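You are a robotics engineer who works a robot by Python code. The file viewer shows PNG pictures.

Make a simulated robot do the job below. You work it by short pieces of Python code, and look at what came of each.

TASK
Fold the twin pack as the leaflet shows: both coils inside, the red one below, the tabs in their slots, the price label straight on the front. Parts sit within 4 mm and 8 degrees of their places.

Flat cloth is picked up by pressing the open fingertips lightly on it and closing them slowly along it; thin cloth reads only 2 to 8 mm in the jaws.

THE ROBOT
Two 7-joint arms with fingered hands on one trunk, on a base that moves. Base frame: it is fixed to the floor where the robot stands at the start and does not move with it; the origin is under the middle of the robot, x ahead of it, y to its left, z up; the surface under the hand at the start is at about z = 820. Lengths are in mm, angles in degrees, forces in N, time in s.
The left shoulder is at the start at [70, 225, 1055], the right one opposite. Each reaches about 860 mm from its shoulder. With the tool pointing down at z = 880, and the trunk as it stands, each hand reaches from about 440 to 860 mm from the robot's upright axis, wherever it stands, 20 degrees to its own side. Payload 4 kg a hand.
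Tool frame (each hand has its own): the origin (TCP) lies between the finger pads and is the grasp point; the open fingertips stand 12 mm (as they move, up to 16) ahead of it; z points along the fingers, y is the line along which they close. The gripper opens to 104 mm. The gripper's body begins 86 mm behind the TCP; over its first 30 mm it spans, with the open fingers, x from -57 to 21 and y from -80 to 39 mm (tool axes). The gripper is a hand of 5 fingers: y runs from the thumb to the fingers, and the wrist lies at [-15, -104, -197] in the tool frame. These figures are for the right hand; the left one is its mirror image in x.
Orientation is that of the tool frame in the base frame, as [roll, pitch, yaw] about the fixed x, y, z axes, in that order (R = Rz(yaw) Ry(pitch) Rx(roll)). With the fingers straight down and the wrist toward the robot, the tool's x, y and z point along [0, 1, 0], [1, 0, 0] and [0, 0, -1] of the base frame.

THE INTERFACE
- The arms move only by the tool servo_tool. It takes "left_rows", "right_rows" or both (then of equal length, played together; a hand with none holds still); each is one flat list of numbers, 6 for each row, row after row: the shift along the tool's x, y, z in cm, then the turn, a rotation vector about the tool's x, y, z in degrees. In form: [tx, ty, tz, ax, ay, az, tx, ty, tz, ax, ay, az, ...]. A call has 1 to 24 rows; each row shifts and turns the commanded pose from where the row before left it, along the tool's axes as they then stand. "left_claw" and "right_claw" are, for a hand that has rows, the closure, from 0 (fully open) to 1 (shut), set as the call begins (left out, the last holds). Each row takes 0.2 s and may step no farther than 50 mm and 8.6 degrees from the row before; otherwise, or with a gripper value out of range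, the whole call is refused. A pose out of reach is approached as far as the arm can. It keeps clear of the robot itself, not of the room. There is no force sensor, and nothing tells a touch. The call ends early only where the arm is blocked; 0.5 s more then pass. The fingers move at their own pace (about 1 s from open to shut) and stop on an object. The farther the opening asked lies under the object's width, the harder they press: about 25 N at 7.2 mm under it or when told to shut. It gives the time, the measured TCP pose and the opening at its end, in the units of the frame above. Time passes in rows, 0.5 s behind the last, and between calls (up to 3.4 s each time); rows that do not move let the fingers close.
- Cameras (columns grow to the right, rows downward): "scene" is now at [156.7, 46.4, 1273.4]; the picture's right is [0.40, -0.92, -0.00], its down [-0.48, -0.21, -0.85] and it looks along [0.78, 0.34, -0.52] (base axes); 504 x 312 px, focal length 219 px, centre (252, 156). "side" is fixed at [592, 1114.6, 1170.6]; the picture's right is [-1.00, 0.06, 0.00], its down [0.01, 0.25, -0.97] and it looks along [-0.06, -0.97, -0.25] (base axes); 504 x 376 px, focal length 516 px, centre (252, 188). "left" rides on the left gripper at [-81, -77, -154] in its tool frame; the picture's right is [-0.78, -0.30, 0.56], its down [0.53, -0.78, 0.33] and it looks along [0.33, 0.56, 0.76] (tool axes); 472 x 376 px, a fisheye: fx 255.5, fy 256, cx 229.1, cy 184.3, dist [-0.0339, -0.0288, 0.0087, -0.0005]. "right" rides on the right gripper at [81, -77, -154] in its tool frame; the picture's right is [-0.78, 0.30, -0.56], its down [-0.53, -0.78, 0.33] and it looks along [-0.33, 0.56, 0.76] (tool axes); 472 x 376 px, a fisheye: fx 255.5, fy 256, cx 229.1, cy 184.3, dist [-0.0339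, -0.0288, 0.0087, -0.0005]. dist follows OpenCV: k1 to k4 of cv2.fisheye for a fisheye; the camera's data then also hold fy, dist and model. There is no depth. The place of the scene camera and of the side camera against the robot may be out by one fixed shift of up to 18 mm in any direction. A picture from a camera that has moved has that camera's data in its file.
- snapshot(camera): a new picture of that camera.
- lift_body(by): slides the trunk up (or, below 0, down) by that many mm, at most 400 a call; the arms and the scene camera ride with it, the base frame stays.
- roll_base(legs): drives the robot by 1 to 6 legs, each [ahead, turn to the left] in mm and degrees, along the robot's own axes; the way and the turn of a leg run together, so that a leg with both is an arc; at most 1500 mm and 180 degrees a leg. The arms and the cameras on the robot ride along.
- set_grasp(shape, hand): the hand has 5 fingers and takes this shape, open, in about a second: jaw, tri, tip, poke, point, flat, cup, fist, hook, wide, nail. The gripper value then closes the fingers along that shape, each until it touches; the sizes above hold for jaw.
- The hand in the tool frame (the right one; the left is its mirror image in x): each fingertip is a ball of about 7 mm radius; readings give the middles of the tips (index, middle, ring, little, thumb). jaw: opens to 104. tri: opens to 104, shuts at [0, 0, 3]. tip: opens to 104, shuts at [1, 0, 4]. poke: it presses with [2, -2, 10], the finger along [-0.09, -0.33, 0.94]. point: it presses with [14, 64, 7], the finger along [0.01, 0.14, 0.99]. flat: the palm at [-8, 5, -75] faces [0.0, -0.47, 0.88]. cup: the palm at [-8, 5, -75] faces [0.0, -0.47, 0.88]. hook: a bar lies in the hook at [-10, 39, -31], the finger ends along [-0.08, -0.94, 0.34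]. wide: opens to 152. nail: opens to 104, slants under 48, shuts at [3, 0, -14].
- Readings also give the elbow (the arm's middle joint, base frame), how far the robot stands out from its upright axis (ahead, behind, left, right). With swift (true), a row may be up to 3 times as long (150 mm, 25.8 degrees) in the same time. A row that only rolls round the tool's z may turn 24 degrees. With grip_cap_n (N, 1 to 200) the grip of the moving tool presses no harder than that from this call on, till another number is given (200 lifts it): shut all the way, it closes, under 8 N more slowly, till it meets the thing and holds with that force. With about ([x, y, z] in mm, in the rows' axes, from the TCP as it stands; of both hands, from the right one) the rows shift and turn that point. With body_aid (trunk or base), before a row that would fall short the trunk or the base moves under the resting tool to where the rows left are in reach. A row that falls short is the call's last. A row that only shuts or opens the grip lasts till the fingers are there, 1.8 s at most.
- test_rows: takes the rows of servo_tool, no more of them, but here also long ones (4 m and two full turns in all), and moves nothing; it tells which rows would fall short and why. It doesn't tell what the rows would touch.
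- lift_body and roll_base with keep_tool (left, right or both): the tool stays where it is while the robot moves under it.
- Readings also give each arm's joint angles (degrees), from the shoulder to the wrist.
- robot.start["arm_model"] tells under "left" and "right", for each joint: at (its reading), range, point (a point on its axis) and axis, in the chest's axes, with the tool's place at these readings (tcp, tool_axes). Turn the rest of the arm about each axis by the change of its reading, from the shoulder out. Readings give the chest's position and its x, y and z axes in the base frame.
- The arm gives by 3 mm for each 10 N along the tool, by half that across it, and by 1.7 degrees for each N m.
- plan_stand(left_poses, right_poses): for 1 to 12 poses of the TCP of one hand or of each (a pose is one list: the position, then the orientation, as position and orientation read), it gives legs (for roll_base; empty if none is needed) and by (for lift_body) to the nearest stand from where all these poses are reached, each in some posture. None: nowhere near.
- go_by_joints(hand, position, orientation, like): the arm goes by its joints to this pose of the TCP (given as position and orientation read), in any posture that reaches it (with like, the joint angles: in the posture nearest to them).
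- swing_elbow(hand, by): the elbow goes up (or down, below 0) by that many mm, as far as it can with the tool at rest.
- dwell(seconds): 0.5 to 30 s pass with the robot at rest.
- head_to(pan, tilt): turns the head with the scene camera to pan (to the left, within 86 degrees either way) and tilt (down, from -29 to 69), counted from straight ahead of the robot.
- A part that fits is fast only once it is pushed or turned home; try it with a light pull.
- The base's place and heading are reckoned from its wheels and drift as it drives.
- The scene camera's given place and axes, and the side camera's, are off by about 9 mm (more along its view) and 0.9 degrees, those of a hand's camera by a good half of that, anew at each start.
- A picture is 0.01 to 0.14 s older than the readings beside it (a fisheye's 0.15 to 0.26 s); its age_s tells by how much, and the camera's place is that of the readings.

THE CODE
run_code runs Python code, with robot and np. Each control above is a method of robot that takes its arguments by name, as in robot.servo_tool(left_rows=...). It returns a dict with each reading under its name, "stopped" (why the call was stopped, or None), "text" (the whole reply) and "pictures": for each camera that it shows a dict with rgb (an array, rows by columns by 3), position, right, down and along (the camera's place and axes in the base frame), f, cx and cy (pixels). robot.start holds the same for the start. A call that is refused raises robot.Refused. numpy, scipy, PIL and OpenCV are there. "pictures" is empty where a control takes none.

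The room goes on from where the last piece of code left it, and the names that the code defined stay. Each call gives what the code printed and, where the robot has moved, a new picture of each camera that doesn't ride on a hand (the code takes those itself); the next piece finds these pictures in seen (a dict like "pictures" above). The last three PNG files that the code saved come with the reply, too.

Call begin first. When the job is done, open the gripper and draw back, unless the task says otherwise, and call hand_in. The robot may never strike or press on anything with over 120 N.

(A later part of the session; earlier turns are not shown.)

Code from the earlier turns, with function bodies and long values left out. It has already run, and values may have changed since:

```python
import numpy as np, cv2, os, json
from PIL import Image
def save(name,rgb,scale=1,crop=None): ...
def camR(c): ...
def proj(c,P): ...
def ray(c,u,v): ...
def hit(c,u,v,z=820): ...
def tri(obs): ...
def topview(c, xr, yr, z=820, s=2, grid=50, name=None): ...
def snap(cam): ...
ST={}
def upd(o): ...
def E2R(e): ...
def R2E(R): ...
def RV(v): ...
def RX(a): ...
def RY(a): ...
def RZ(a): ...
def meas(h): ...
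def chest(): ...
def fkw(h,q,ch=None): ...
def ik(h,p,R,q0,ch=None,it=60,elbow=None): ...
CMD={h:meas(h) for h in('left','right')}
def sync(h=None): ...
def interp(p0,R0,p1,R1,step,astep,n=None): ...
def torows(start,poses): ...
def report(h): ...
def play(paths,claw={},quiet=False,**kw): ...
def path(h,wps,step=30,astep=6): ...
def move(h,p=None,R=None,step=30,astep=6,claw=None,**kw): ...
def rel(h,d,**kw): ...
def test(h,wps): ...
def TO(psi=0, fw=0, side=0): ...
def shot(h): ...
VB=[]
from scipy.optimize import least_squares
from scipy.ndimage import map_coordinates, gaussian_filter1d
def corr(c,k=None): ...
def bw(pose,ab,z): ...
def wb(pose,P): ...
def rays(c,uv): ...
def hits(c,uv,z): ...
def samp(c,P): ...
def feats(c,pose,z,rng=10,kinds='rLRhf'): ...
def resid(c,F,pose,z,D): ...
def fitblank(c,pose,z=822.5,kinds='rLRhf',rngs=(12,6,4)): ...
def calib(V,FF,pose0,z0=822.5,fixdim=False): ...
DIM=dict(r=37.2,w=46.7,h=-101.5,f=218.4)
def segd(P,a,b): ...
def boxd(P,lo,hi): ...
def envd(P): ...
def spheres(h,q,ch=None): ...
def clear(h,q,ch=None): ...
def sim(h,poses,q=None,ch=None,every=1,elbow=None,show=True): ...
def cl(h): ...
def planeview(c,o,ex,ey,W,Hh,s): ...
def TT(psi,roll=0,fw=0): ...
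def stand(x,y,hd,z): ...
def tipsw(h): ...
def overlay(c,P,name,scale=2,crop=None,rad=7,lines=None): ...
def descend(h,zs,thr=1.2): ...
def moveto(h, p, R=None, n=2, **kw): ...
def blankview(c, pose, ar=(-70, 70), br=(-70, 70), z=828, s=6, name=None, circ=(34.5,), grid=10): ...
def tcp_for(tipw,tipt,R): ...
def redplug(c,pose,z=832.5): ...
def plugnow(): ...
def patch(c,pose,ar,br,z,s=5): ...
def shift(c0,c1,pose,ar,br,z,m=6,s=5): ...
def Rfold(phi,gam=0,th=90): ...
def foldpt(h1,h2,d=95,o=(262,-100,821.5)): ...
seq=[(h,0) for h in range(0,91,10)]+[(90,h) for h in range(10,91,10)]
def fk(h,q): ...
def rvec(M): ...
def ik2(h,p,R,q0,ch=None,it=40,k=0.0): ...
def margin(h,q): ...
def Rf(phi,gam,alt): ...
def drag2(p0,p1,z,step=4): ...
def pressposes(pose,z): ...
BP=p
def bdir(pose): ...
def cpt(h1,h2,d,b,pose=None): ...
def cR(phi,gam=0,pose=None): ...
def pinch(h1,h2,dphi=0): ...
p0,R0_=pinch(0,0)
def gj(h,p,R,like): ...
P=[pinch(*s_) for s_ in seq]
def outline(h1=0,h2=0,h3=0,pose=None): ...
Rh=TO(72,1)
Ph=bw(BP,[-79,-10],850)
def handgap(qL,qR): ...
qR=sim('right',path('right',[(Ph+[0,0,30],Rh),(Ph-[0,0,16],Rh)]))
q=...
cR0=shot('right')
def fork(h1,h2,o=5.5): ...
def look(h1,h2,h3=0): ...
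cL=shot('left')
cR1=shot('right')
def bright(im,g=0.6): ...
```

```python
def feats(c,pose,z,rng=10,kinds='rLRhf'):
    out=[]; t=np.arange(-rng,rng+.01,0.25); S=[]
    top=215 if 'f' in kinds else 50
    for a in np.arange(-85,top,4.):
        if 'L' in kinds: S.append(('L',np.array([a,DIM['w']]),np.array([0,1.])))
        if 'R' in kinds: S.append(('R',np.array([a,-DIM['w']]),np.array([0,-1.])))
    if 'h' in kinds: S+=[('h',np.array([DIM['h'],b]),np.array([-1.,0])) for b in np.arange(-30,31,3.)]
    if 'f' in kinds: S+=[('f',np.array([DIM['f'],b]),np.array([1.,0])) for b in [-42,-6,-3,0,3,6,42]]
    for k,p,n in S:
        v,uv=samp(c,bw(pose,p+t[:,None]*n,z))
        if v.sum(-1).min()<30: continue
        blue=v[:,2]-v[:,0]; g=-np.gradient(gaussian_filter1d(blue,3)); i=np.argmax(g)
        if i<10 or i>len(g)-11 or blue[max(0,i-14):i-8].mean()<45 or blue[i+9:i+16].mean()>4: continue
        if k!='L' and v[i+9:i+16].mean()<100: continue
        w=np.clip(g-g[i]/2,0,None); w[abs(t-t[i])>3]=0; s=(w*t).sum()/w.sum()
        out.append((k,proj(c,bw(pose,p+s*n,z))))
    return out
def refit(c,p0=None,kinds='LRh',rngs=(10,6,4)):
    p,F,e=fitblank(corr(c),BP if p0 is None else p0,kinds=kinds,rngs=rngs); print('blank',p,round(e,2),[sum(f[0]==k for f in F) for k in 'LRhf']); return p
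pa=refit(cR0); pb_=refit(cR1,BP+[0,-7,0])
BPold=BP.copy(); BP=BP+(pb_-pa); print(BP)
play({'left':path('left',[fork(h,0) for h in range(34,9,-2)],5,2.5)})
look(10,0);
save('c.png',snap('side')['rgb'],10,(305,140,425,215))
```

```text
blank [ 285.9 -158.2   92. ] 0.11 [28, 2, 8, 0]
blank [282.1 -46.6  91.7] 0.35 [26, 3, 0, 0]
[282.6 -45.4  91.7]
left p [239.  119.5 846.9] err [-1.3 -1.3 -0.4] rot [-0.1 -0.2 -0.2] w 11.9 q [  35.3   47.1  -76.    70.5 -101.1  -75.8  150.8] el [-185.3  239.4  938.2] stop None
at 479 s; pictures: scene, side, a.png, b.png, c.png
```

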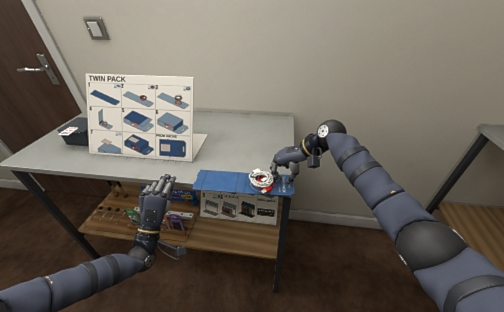

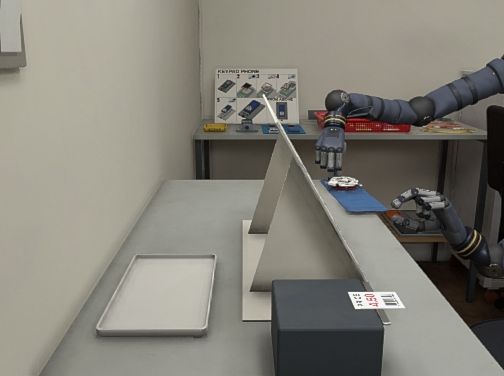

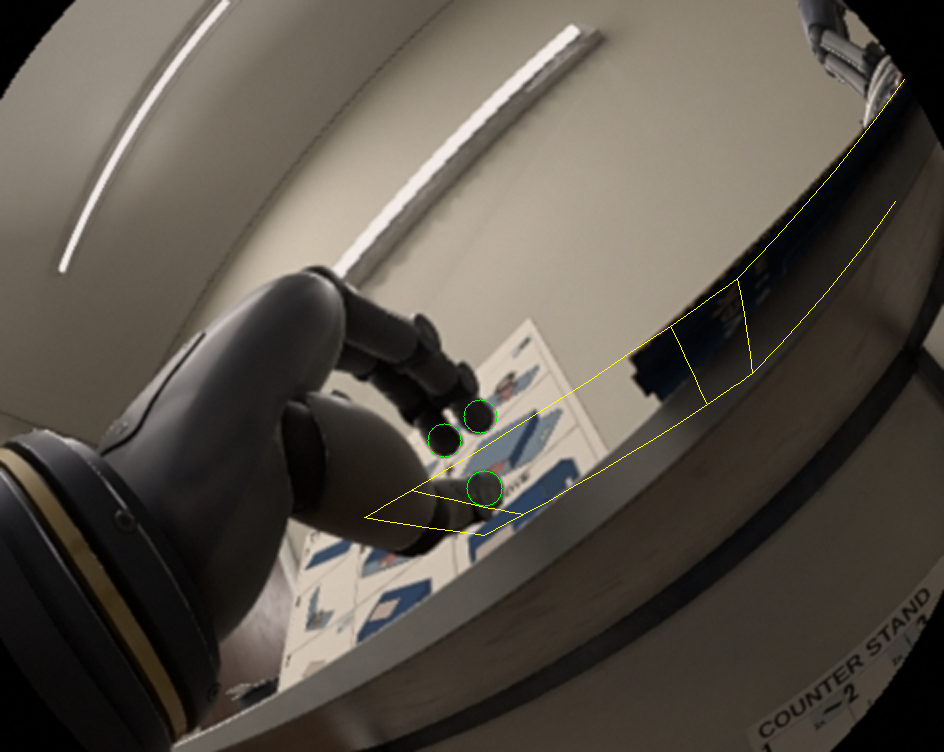

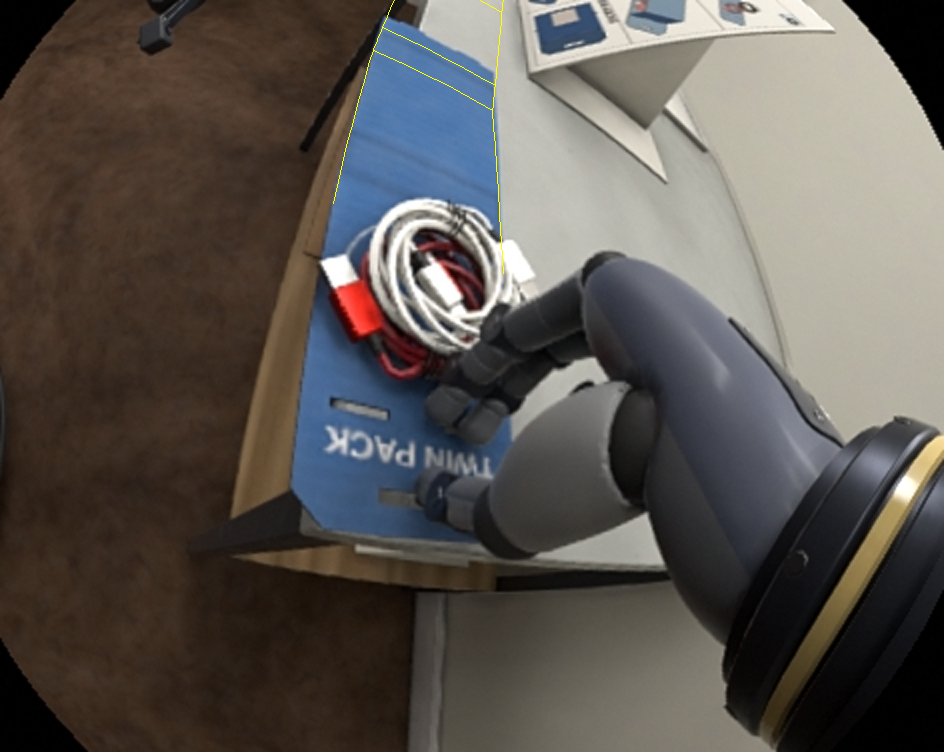

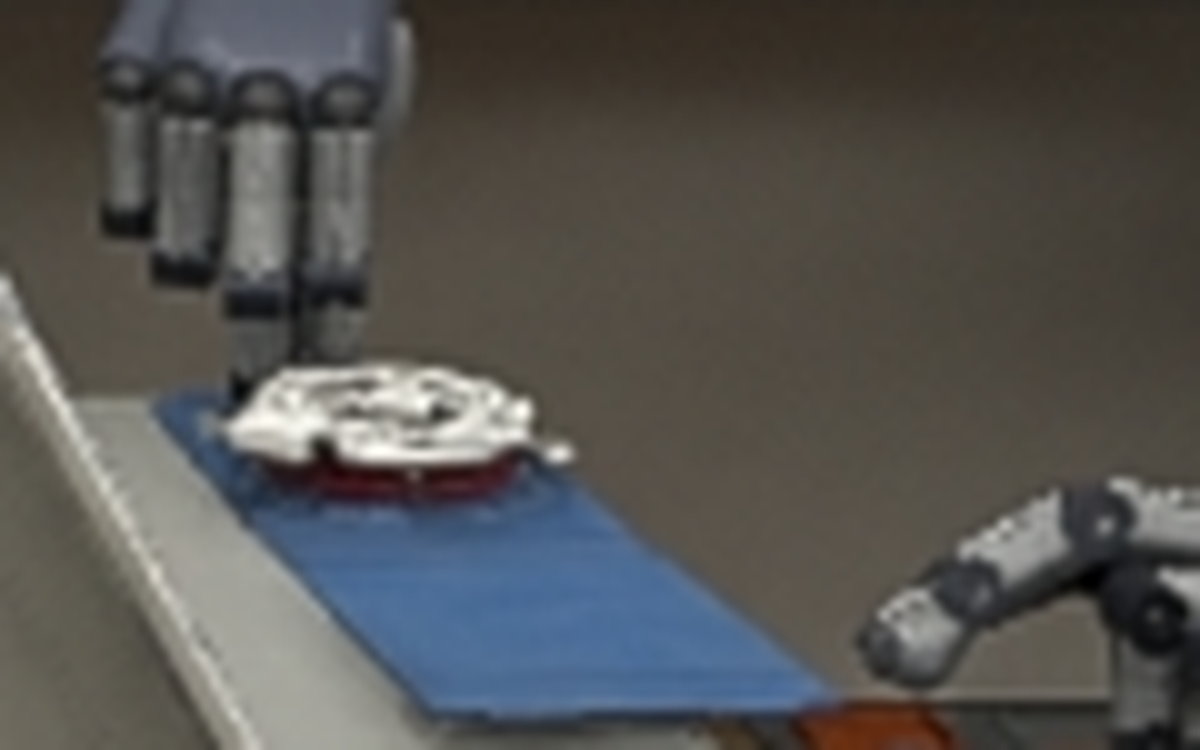

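```python
def fitblank(c,pose,z=822.4,kinds='LRhf',rngs=(12,6,4)):
    pose=np.array(pose,float); p0=pose.copy()
    for rng in rngs:
        F=feats(c,pose,z,rng,kinds)
        if len(F)<5: return p0,F,99
        r=least_squares(lambda p:np.r_[resid(c,F,p,z,DIM),(p-p0)/[50,50,25]],pose,loss='soft_l1',f_scale=0.5); pose=r.x
    return pose,F,np.sqrt(np.mean(r.fun**2))
BP=BPold.copy()
cR2=shot('right')
# reference picture of the header, in card coordinates
REF=np.median([blankview(corr(c),fitblank(corr(c),[531.2,-172.3,91.2],z=822.3)[0],(-112,-40),(-56,56),z=822.4,s=5,circ=(),grid=0).astype(np.float32) for c in (VB[0],VB[2],VB[4])],0).astype(np.float32)
def header(c,pose,ar=(-95,-51),br=(5,42),m=12):
    s=5; T=REF[(br[0]+56)*s:(br[1]+56)*s,(-40-ar[1])*s:(-40-ar[0])*s]
    B=patch(c,pose,(ar[0]-m,ar[1]+m),(br[0]-m,br[1]+m),822.4,s)
    r=cv2.matchTemplate(B,T,cv2.TM_CCOEFF_NORMED); _,mx,_,l=cv2.minMaxLoc(r)
    d=np.array([-(l[0]/s-m),l[1]/s-m]); p=np.array(pose,float); p[:2]=bw(pose,d,0)[:2]
    return p,round(mx,2)
print(header(cR0,BP),header(cR1,BP),header(cR2,BP))
p,q_=header(cR2,BP); p=refit(cR2,p,kinds='LR')
save('a.png',np.hstack([blankview(corr(cR2),p,(-110,70),(-60,60),z=z,s=4) for z in (829,841)]))
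```

```text
(array([ 286.4, -158. ,   91.9]), 0.86) (array([ 286.1, -166.4,   91.9]), 0.86) (array([ 286.1, -166.4,   91.9]), 0.85)
blank [ 285.7 -166.4   92. ] 0.07 [27, 2, 0, 0]
at 479 s; pictures: scene, side, a.png
```

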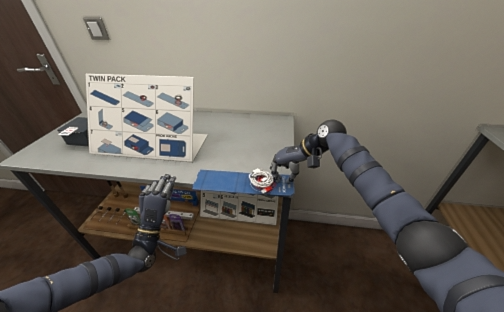

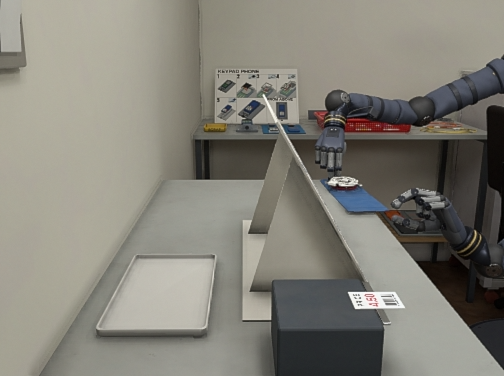

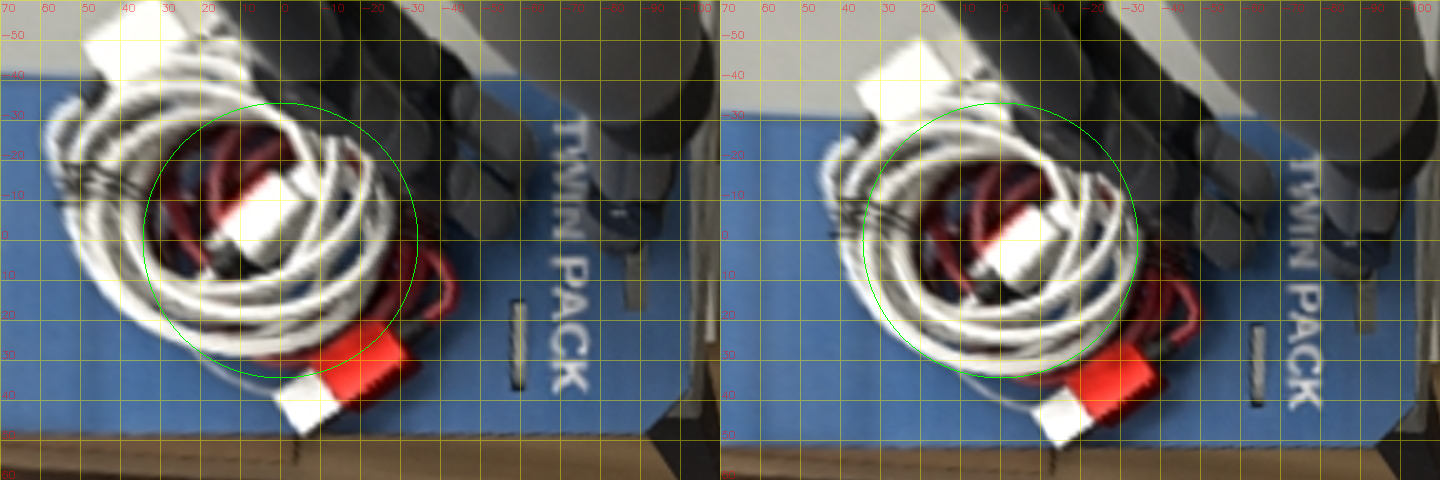

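```python
pA=np.array([286.2,-158.0,92.0]); pB=np.array([285.9,-166.4,92.0])
def shift2(c0,p0,c1,p1,ar,br,z,m=7,s=5):
    A=patch(c0,p0,ar,br,z,s); B=patch(c1,p1,(ar[0]-m,ar[1]+m),(br[0]-m,br[1]+m),z,s)
    r=cv2.matchTemplate(B,A,cv2.TM_CCOEFF_NORMED); _,mx,_,l=cv2.minMaxLoc(r)
    return np.array([-(l[0]/s-m),l[1]/s-m]),round(mx,2)
print('white',shift2(cR0,pA,cR2,pB,(0,45),(-45,25),843),shift2(cR0,pA,cR2,pB,(-15,10),(-12,15),843))
print('red',shift2(cR0,pA,cR2,pB,(-35,5),(33,50),831))
save('a.png',np.hstack([blankview(corr(c),p,(-70,70),(-60,60),z=843,s=5) for c,p in ((cR0,pA),(cR2,pB))]))
BP=np.array([286.0,-165.8,92.0])
```

```text
white (array([2.6, 0. ]), 0.98) (array([2.4, 0.2]), 0.97)
red (array([ 1.6, -0.2]), 0.99)
at 479 s; pictures: a.png
```

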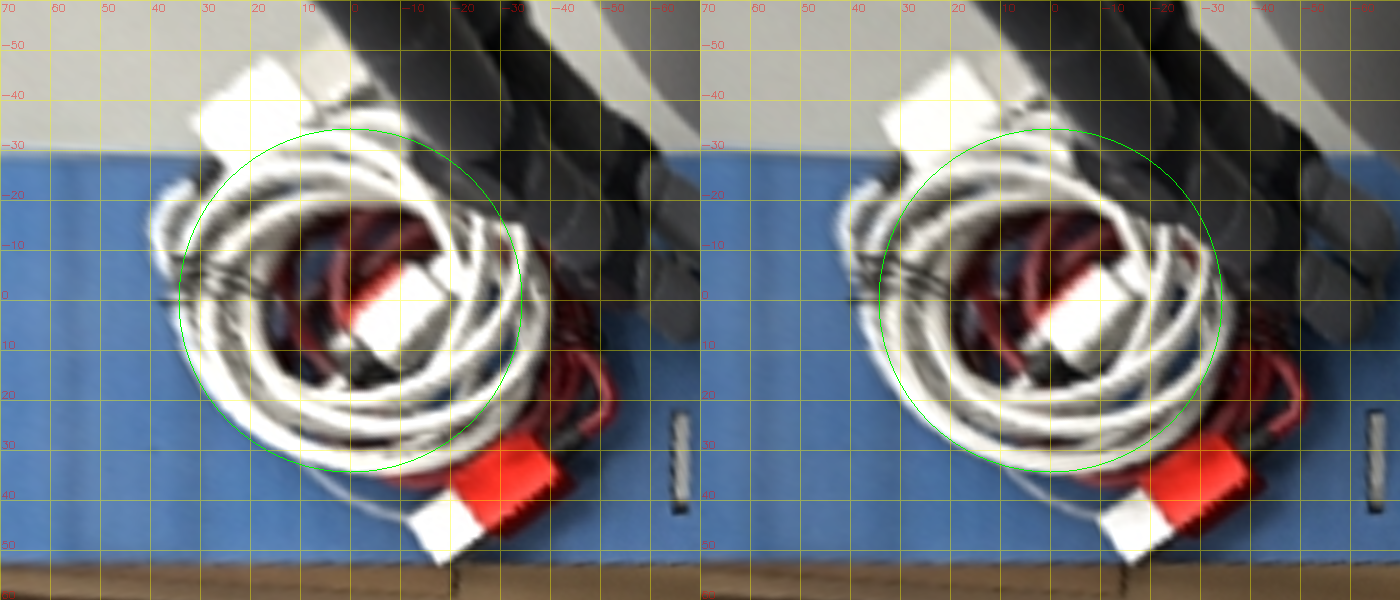

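```python
move('left',[170,60,860],step=15)
rel('right',[0,-1,8],step=3); rel('right',[0,-10,40],step=8)
def stackview(name='b.png',c=None):
    p,q_=header(c,BP,br=(-40,40),ar=(-95,-62)); p=refit(c,p,kinds='LRh',rngs=(5,4)); print(q_)
    save(name,np.hstack([blankview(corr(c),p,z=z,s=5) for z in (841,829)])); return p
TOPV=(np.array([45.,-62,905]),TT(5,0,-15))
move('right',[BP[0]+45,BP[1]-62,905],TT(5,0,-15),step=20); c=shot('right'); p=stackview(c=c); SV0=(c,p)
pref=fitblank(corr(c1s),[529.9,-178.1,90.8])[0] if 'c1s' in globals() else None
```

```text
left p [168.8  59.2 859.3] err [-1.2 -0.8 -0.7] rot [-0.1 -0.1  0.1] w 11.9 q [ 29.6  51.8 -77.8  91.  -99.1 -79.5 134.4] el [-212.7  255.9  943.2] stop None
right p [ 298.2 -235.2  835.8] err [-0.2 -0.2 -2.5] rot [ 0.1 -0.1  0. ] w 16.9 q [ 62.    7.4 -39.1  49.7  65.6 -74.4 -47.5] el [  -5.7 -463.2  987.9] stop None
right p [ 297.2 -247.2  877.5] err [-1.2 -2.2 -0.8] rot [ 0.1 -0.1 -0.1] w 16.0 q [ 64.4   9.1 -38.   53.   66.3 -78.8 -44.8] el [   1.3 -475.6 1002.7] stop None
right p [ 330.7 -228.5  904.2] err [-0.3 -0.7 -0.8] rot [-0.1 -0.1 -0.2] w 16.0 q [ 76.7  -2.4 -49.8  39.1  38.5 -83.4  28.3] el [  22.3 -407.  1065. ] stop None
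blank [ 286.2 -164.4   92.2] 0.31 [28, 26, 0, 0]
0.99
at 487 s; pictures: scene, side, b.png
```

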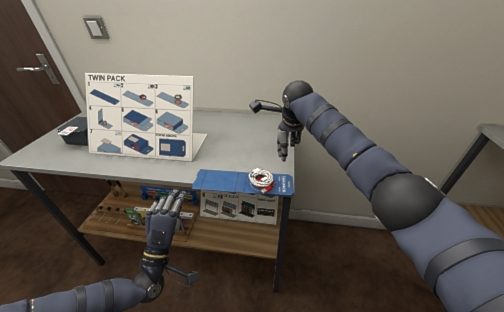

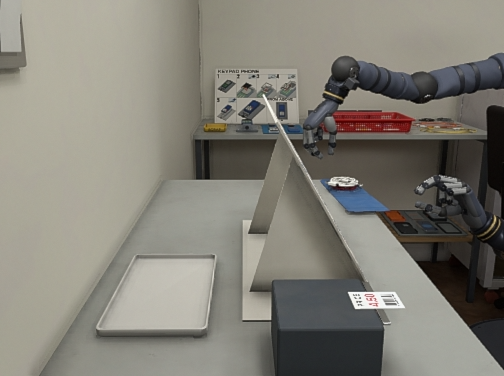

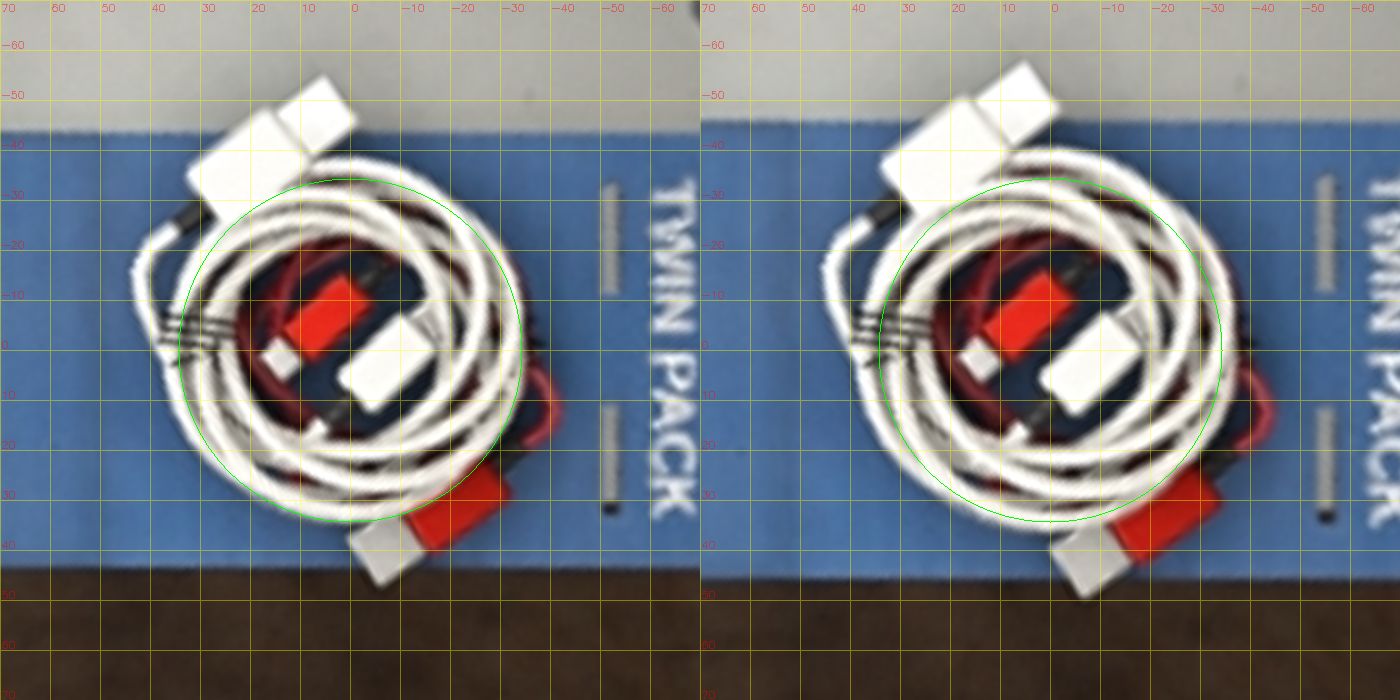

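```python
BP=np.array([286.2,-164.8,92.1])
def coilpos(c,p):
    w,qw=shift2(SV0[0],SV0[1],c,p,(-5,38),(-58,-28),843); r_,qr=shift2(SV0[0],SV0[1],c,p,(-36,4),(36,53),831)
    return np.array([5.3,-55])+w,qw,np.array([-6.8,49.7])+r_,qr
move('right',[BP[0]+5,BP[1]-10,890],TO(-28),step=20,claw=0.02); move('right')
fm=np.mean(np.array(ST['right_fingertips'])[:2],0); n=np.array([np.cos(np.radians(-120)),np.sin(np.radians(-120))]); Rn=TO(-28)
P0=tcp_for(bw(BP,n*46,834.5),fm,Rn); print(P0)
moveto('right',P0+[0,0,22],step=10); move('right',CMD['right'][0]-[0,0,22],step=4); print(wb(BP,tipsw('right')[[0,1,4]]))
ca=shot('right'); save('a.png',patch(ca,BP,(-110,60),(-65,65),830)); print(header(ca,BP,br=(-40,40),ar=(-95,-62)),header(ca,BP),coilpos(ca,BP))
```

```text
right p [ 290.8 -176.3  889.3] err [-0.4 -1.5 -0.7] rot [-0.1 -0.2 -0.3] w 101.8 q [ 75.6  -3.6 -72.1  57.1  30.3 -94.   83.2] el [  14.5 -392.3 1053.8] stop None
right p [ 290.8 -175.2  888.9] err [-0.4 -0.4 -1.1] rot [-0.1 -0.   0. ] w 101.8 q [ 75.7  -3.7 -71.9  56.8  30.4 -93.9  82.9] el [  15.6 -392.3 1054.8] stop None
[ 276.2 -158.6  838.4]
right p [ 276.3 -158.1  860.2] err [ 0.3 -0.7 -1.2] rot [-0.1 -0.   0. ] w 101.8 q [ 77.4  -4.5 -82.4  56.9  37.7 -90.4  90.3] el [  16.2 -388.3 1061.6] stop None
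right p [ 276.9 -157.6  839.4] err [ 0.9 -0.2 -0. ] rot [-0.2  0.1 -0. ] w 101.8 q [ 77.5  -4.6 -86.8  55.7  40.3 -87.4  92.4] el [  16.9 -387.9 1060.4] stop None
[[-14.5 -43.9]
 [-29.6 -37.2]
 [ 37.6  59.8]]
(array([ 286.8, -165.2,   92.1]), 0.34) (array([ 274.4, -169.8,   92.1]), 0.13) (array([  5.5, -55.6]), 0.71, array([-13.8,  50.7]), 0.23)
at 493 s; pictures: scene, side, a.png
```

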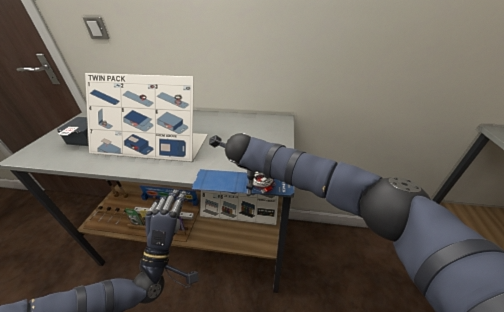

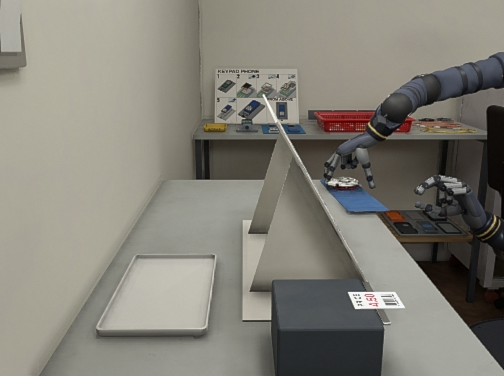

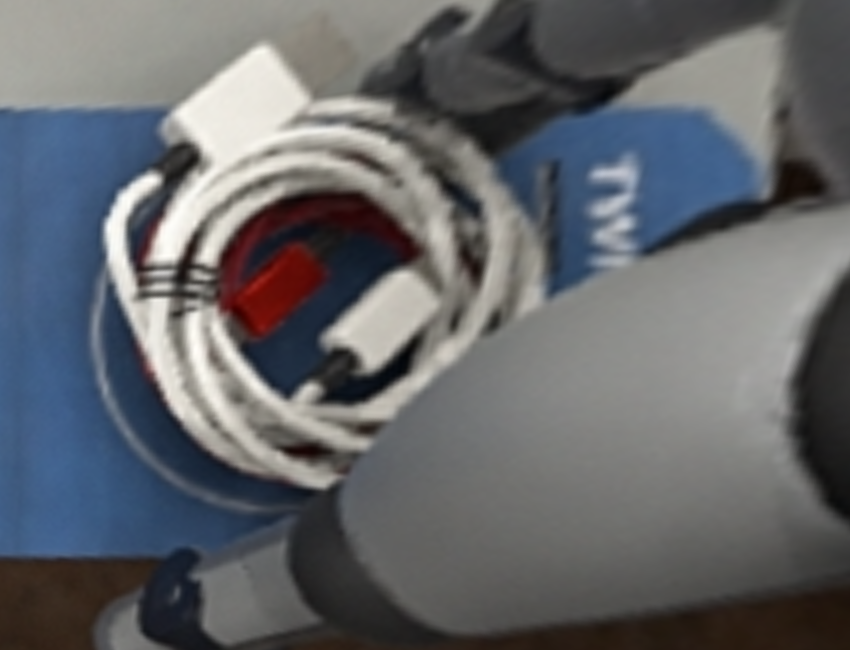

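```python
d=bw([0,0,BP[2]],-n,0)
for i in range(14):
    rel('right',d*(1.5 if i<2 else 0.7),quiet=True); cb=shot('right')
    sw,q1=shift(ca,cb,BP,(10,40),(-48,-20),843); sr,q2=shift(ca,cb,BP,(-2,16),(-14,2),831); sc,q3=shift(ca,cb,BP,(28,70),(15,54),822.4)
    print(i,sw-sc,q1,sr-sc,q2,sc,q3,wb(BP,tipsw('right')[:2].mean(0)))
    if max((sw-sc)[1],(sr-sc)[1])>1.5: break
rel('right',-d*5,step=3); rel('right',[0,0,45],step=8)
move('right',[BP[0]+45,BP[1]-62,905],TT(5,0,-15),step=20); c=shot('right'); p=stackview(c=c); print(coilpos(c,p))
```

```text
0 [0.4 1.2] 0.99 [0.6 0.4] 0.94 [-1.  0.] 1.0 [-22.9 -37.5]
1 [1.6 3.6] 0.99 [0.8 1.4] 0.92 [0.2 1.4] 0.99 [-21.5 -37.4]
right p [ 276.7 -159.8  838.6] err [-1.1 -1.4 -0.8] rot [-0.1  0.  -0. ] w 101.8 q [ 77.5  -4.6 -86.7  55.5  40.2 -87.2  92.1] el [  15.2 -390.4 1062.1] stop None
right p [ 277.8 -159.1  882.4] err [ 0.  -0.7 -2. ] rot [-0.1 -0.   0. ] w 101.8 q [ 80.9  -4.  -83.8  57.8  41.6 -91.4  90.3] el [  22.9 -388.3 1076. ] stop None
right p [ 329.9 -228.   904.2] err [-1.3 -1.2 -0.8] rot [ 0.4 -0.1  0.4] w 101.8 q [ 83.8   1.6 -74.3  39.2  62.2 -76.1  33.5] el [  24.7 -423.2 1101. ] stop None
blank [ 285.3 -164.3   92.1] 0.14 [28, 27, 5, 0]
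0.99
(array([  6.9, -51.6]), 0.96, array([-6.6, 50.7]), 0.92)
at 500 s; pictures: scene, side, b.png
```

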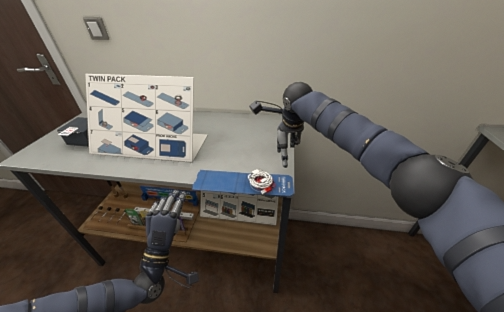

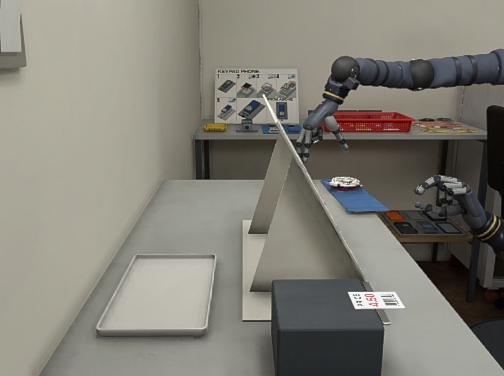

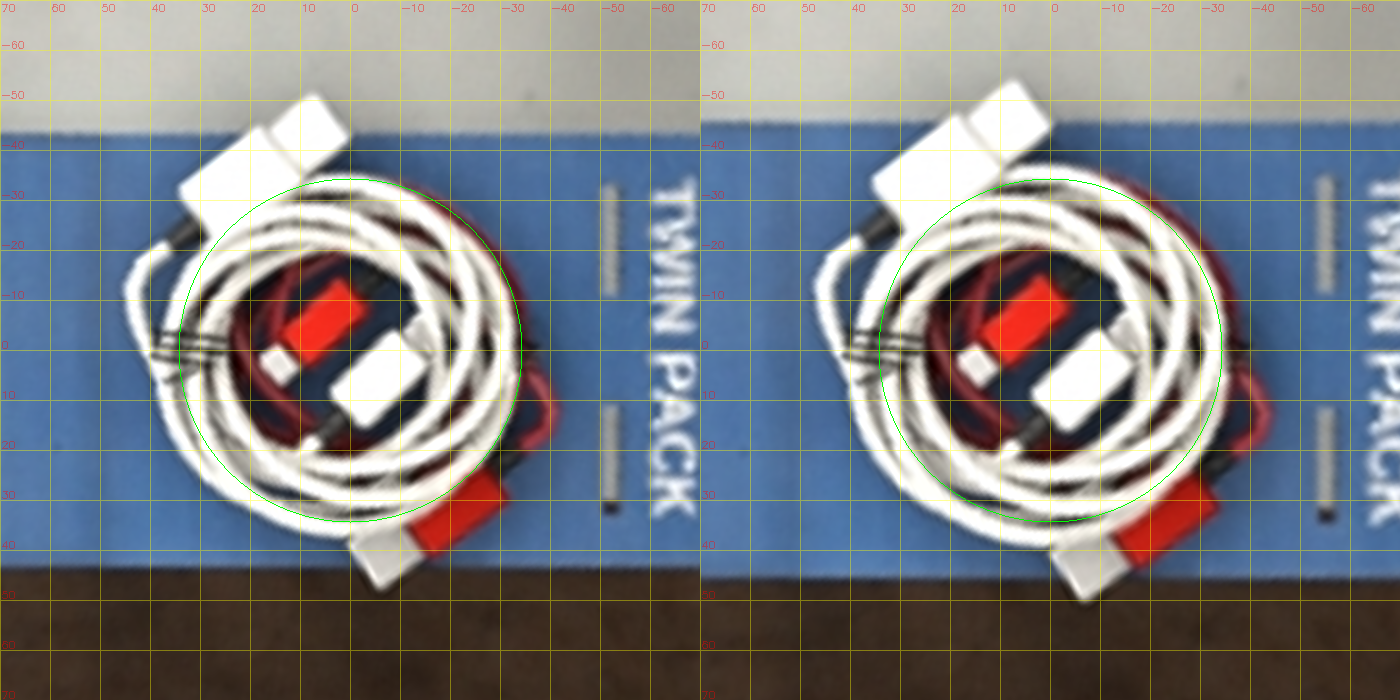

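```python
BP=np.array([285.8,-164.6,92.1]); Rn=TO(-20)
th=np.array(ST['right_fingertips'][4]); n=np.array([np.cos(np.radians(28)),np.sin(np.radians(28))])
P0=tcp_for(bw(BP,np.array([2.8,1.5])+n*45,841.5),th,Rn); print(P0)
move('right',P0+[0,0,40],Rn,step=20); moveto('right',P0+[0,0,20],step=10); move('right',CMD['right'][0]-[0,0,20],step=4); print(wb(BP,tipsw('right')[[0,1,4]]))
ca=shot('right'); save('a.png',patch(ca,BP,(-110,80),(-65,65),838))
```

```text
[ 316.9 -143.6  843.5]
right p [ 317.3 -145.3  883.6] err [ 0.4 -1.7  0.1] rot [ 0.1  0.2 -0. ] w 101.8 q [ 81.6  -9.3 -83.6  42.5  43.  -79.4  77.1] el [  13.7 -360.7 1088.1] stop None
right p [ 317.1 -144.2  862.8] err [ 0.4 -1.6 -1.6] rot [0.  0.3 0.2] w 101.8 q [ 79.8 -10.  -84.1  41.   41.9 -77.6  77.4] el [  11.6 -358.3 1078.6] stop None
right p [ 316.2 -143.5  843.1] err [-0.5 -0.9 -1.3] rot [0.  0.3 0.1] w 101.8 q [ 78.  -10.5 -84.5  39.7  40.7 -75.9  77.9] el [  12.3 -354.9 1068.6] stop None
[[  5.6 -86.6]
 [-10.2 -82.1]
 [ 42.5  23.4]]
at 505 s; pictures: scene, side, a.png
```

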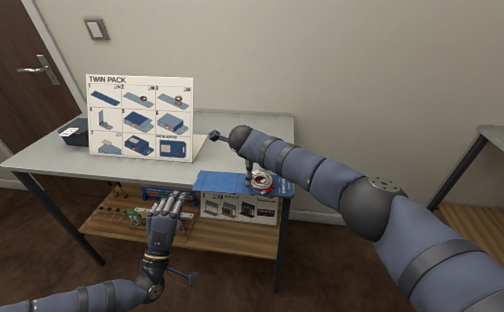

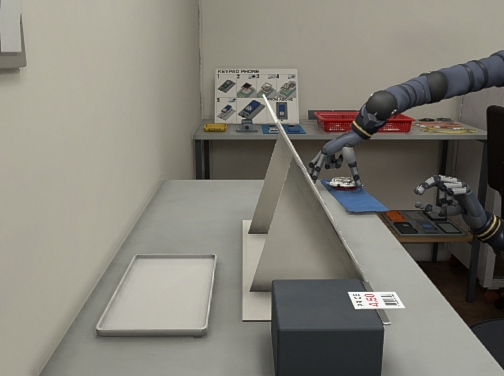

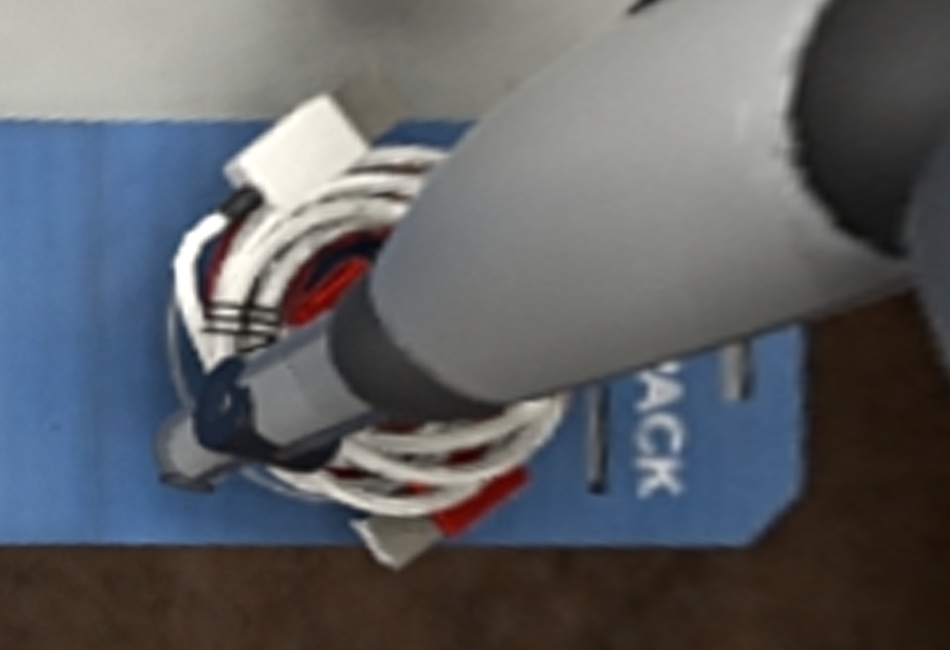

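```python
d=bw([0,0,BP[2]],-n,0)
for i in range(16):
    rel('right',d*(1.2 if i<1 else 0.6),quiet=True); cb=shot('right')
    sw,q1=shift(ca,cb,BP,(10,42),(-46,-8),843); sr,q2=shift(ca,cb,BP,(-30,5),(42,54),831); sc,q3=shift(ca,cb,BP,(-100,-55),(22,52),822.4)
    print(i,sw-sc,q1,sr-sc,q2,sc,q3,wb(BP,tipsw('right')[4]))
    if (sw-sc)@(-n)>1.7: break
rel('right',-d*5,step=3); rel('right',[0,0,45],step=8)
move('right',[BP[0]+45,BP[1]-62,905],TT(5,0,-15),step=20); c=shot('right'); p=stackview(c=c); print(coilpos(c,p)); SV1=(c,p)
```

```text
0 [ 0.  -0.2] 0.99 [0.  0.2] 0.99 [-1.4 -1.2] 1.0 [43.6 23. ]
1 [-0.6 -0.6] 0.99 [-0.2  0.2] 0.99 [-0.8 -0.6] 0.99 [40.4 22.4]
2 [-1.8 -1.2] 0.99 [-0.2  0.2] 0.99 [-0.8 -0.6] 0.99 [40.3 21.2]
right p [ 316.8 -140.7  844.5] err [ 1.4 -0.4  0.1] rot [0.  0.3 0.2] w 101.8 q [ 77.9 -10.9 -84.4  39.3  40.5 -75.9  77.9] el [   7.9 -351.  1068.3] stop None
right p [ 314.9 -141.7  888.3] err [-0.5 -1.4 -1.1] rot [0.  0.3 0.1] w 101.8 q [ 81.4  -9.5 -81.8  43.1  41.7 -80.6  76.7] el [  14.9 -360.3 1091.4] stop None
right p [ 331.  -226.8  904.1] err [ 0.2 -0.2 -0.9] rot [ 0.  -0.1  0.2] w 101.8 q [ 84.8   1.6 -77.6  38.8  64.9 -75.1  34.2] el [  25.7 -423.1 1107. ] stop None
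blank [ 287.1 -165.1   92. ] 0.36 [28, 26, 3, 0]
0.99
(array([  5.5, -53.2]), 0.98, array([-6.2, 50.7]), 0.97)
at 512 s; pictures: scene, side, b.png
```

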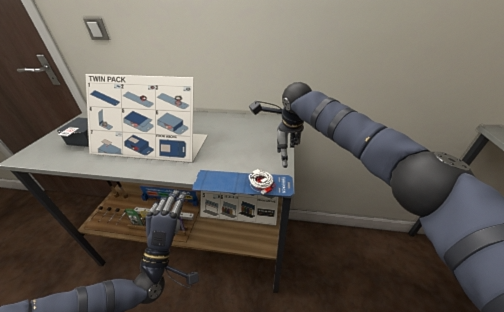

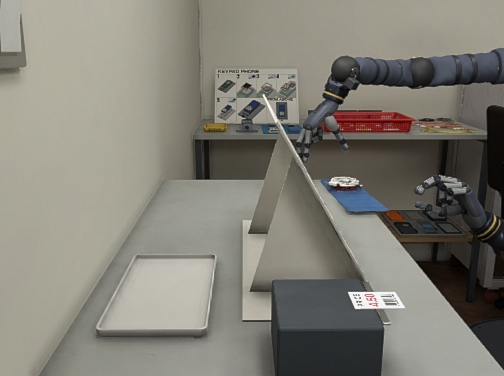

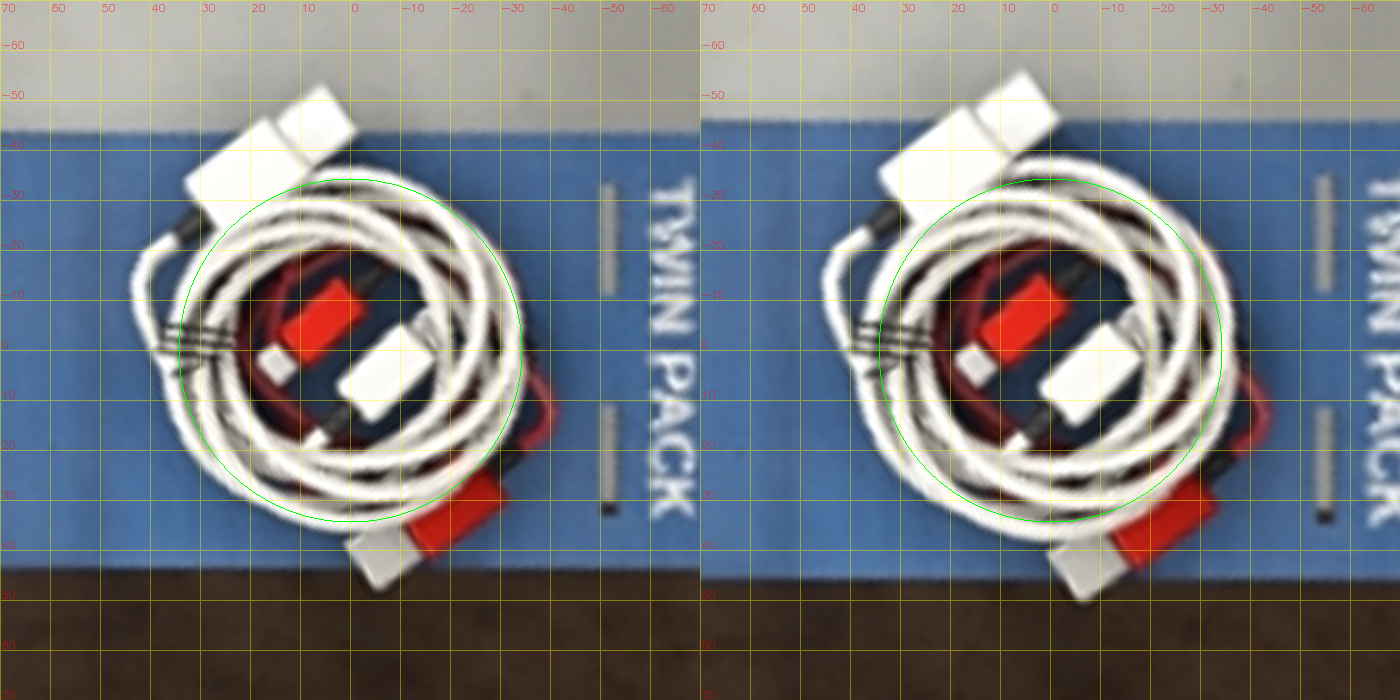

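```python
BP=np.array([286.3,-164.8,92.05])
Rh=TO(76,1); Ph=bw(BP,[-72.5,-18],850)
move('right',Ph+[0,0,35],Rh,step=20,claw=0.85); 
if ST['right_elbow'][2]>1060: upd(robot.swing_elbow(hand='right',by=-60))
moveto('right',Ph,step=10); print(wb(BP,tipsw('right')[[0,1,4]]))
descend('right',CMD['right'][0][2]-np.array([8,12,15,17,19,21]),thr=4.5); print(wb(BP,tipsw('right')[[0,1,4]]))
cR0=shot('right'); p,q_=header(cR0,BP); print(p,q_); save('a.png',cR0['rgb'],2)
p0,R0_=pinch(2,0)
move('left',p0+[-60,0,0],R0_,step=15,claw=0.7); move('left',p0+[-20,0,0],step=10); moveto('left',p0,step=4); print(wb(BP,tipsw('left')[[0,1,4]]),tipsw('left')[[0,1,4],2])
```

```text
right p [ 307.3 -237.1  883.4] err [ 0.4 -0.5 -1.6] rot [-0.1  0.   0.2] w 14.1 q [ 75.5  11.8 -62.9  44.3  91.2 -69.9 -50.2] el [  15.7 -483.7 1055.9] stop None
right p [ 307.3 -236.4  849.8] err [ 0.7 -0.7 -1.7] rot [-0.1 -0.1 -0. ] w 14.1 q [ 72.5  10.6 -63.5  41.5  91.1 -66.9 -53.4] el [  15.3 -476.2 1046.9] stop None
[[-55.6 -13.9]
 [-59.6 -31.3]
 [-86.8 -14.1]]
843.52 [ 306.7 -236.3  843.1] [ 0.1 -0.6 -0.4]
839.52 [ 307.2 -238.   838.2] [ 0.6 -2.3 -1.3]
836.52 [ 306.5 -236.6  835.3] [-0.1 -0.9 -1.2]
834.52 [ 306.4 -237.5  834.2] [-0.2 -1.8 -0.3]
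832.52 [ 306.4 -237.4  834.1] [-0.2 -1.7  1.6]
830.52 [ 306.3 -237.9  833.9] [-0.3 -2.2  3.4]
[[-57.1 -12.5]
 [-61.1 -30.3]
 [-88.3 -13.1]]
[ 285.1 -165.    92. ] 0.88
left p [181.4   2.3 822.3] err [-1.3 -1.4 -3.5] rot [-0.1 -0.  -0. ] w 29.5 q [ 28.2  38.6 -77.2  82.1 -98.6 -83.  136.2] el [-190.9  200.   897.1] stop None
left p [219.9   2.4 822.8] err [-2.8 -1.3 -3. ] rot [-0.  -0.  -0.1] w 29.5 q [ 31.8  35.  -76.2  74.8 -97.9 -79.9 139.8] el [-173.2  184.5  891.8] stop None
left p [243.    5.4 824.6] err [-1.5  0.5 -2.4] rot [0.1 0.1 0.1] w 29.5 q [ 33.8  32.8 -75.8  70.  -97.8 -78.4 142.2] el [-157.3  174.3  894.8] stop None
[[163.   33.2]
 [179.5  33.4]
 [173.2  34.1]] [847.4 847.4 801.8]
at 526 s; pictures: scene, side, a.png
```

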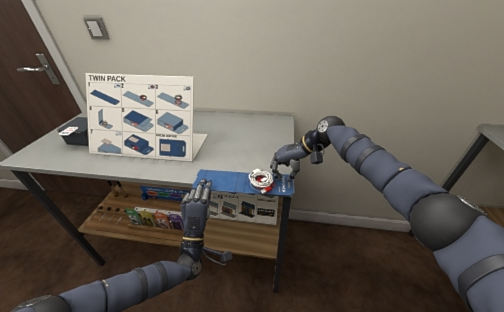

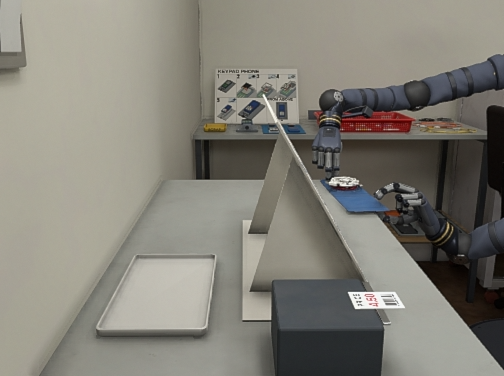

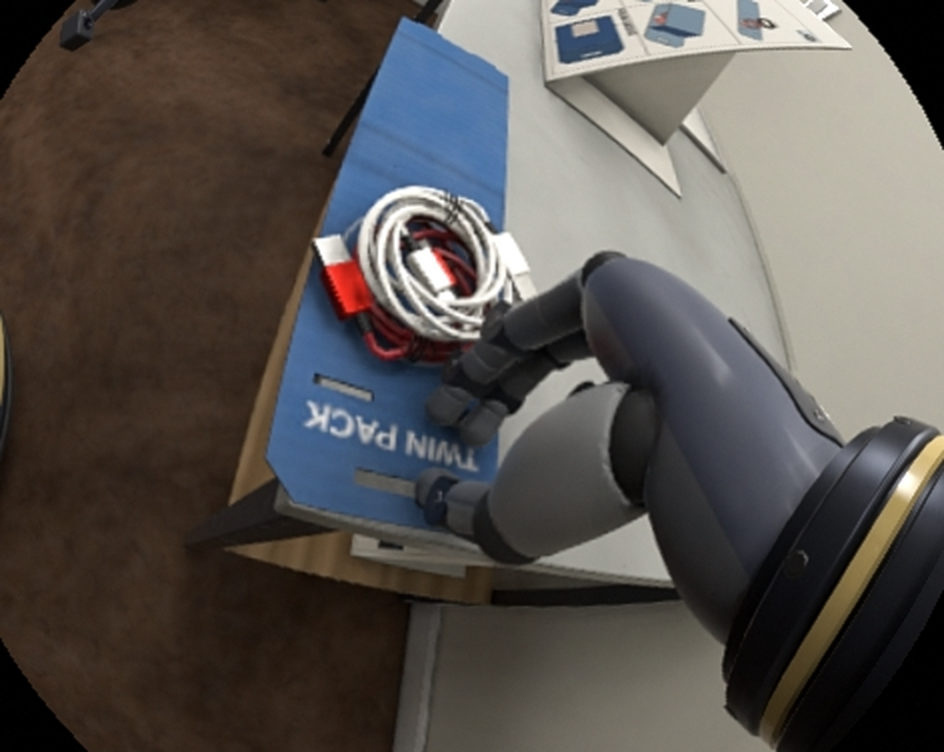

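```python
move('left',claw=0.88); move('left')
def nat(phi,hm=18):
    h2=min(0.38*phi,hm); return phi-h2,h2
play({'left':path('left',[fork(*nat(f)) for f in range(2,61,2)],5,2.5)})
def profile(c,name='c.png',b=46.7,ar=(-115,215),zr=(805,985),s=4,state=None,g=0.6):
    a=np.arange(ar[1],ar[0],-1/s); z=np.arange(zr[1],zr[0],-1/s); A,Z=np.meshgrid(a,z)
    Pw=bw(BP,np.stack([A,np.full_like(A,b)],-1),0); Pw[...,2]=Z
    uv=proj(corr(c) if 'hand' in c else c,Pw).astype(np.float32)
    im=bright(cv2.remap(np.asarray(c['rgb']).astype(np.uint8),uv[...,0],uv[...,1],cv2.INTER_CUBIC),g); ov=im.copy()
    px=lambda a_,z_:(int(round((ar[1]-a_)*s)),int(round((zr[1]-z_)*s)))
    st=20 if s<=5 else 10
    for v in range(int(np.ceil(ar[0]/st))*st,ar[1]+1,st): cv2.line(ov,px(v,zr[0]),px(v,zr[1]),(255,255,0),1); cv2.putText(ov,str(v),(px(v,0)[0]+1,11),0,0.4,(255,0,0),1)
    for v in range(int(np.ceil(zr[0]/st))*st,zr[1]+1,st): cv2.line(ov,px(ar[0],v),px(ar[1],v),(255,255,0),1); cv2.putText(ov,str(v),(1,px(0,v)[1]-2),0,0.4,(255,0,0),1)
    im=cv2.addWeighted(ov,0.4,im,0.6,0)
    if state is not None:
        for X in outline(*state)[0]:
            cv2.circle(im,px(wb(BP,X)[0],X[2]),4,(0,255,0),1)
    Image.fromarray(im).save(name)
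def look(*state,**kw):
    cL=shot('left'); cR_=shot('right'); print('header',header(cR_,BP))
    profile(cL,'a.png',state=state,**kw); overlay(cR_,tipsw('left')[[0,1,4]],'b.png',2,lines=outline(*state)); return cL,cR_
cL,cR1=look(42,18,0)
```

```text
left p [243.    5.4 824.7] err [-1.5  0.5 -2.3] rot [-0.  -0.  -0.1] w 12.6 q [ 33.8  32.8 -75.8  70.  -97.8 -78.4 142.2] el [-157.3  174.3  894.8] stop None
left p [243.    5.4 824.6] err [-1.5  0.5 -2.4] rot [ 0. -0.  0.] w 12.4 q [ 33.8  32.8 -75.8  70.  -97.8 -78.4 142.2] el [-157.3  174.3  894.8] stop None
left p [242.7 -53.2 919.3] err [-2.  -1.  -0.3] rot [ 0.  -0.  -0.1] w 12.6 q [ 46.5  50.3 -78.3 100.5 -91.9 -38.8  85.1] el [-158.2  252.6  977.2] stop None
header (array([ 286.5, -164.6,   92. ]), 0.9)
at 535 s; pictures: scene, side, a.png, b.png
```

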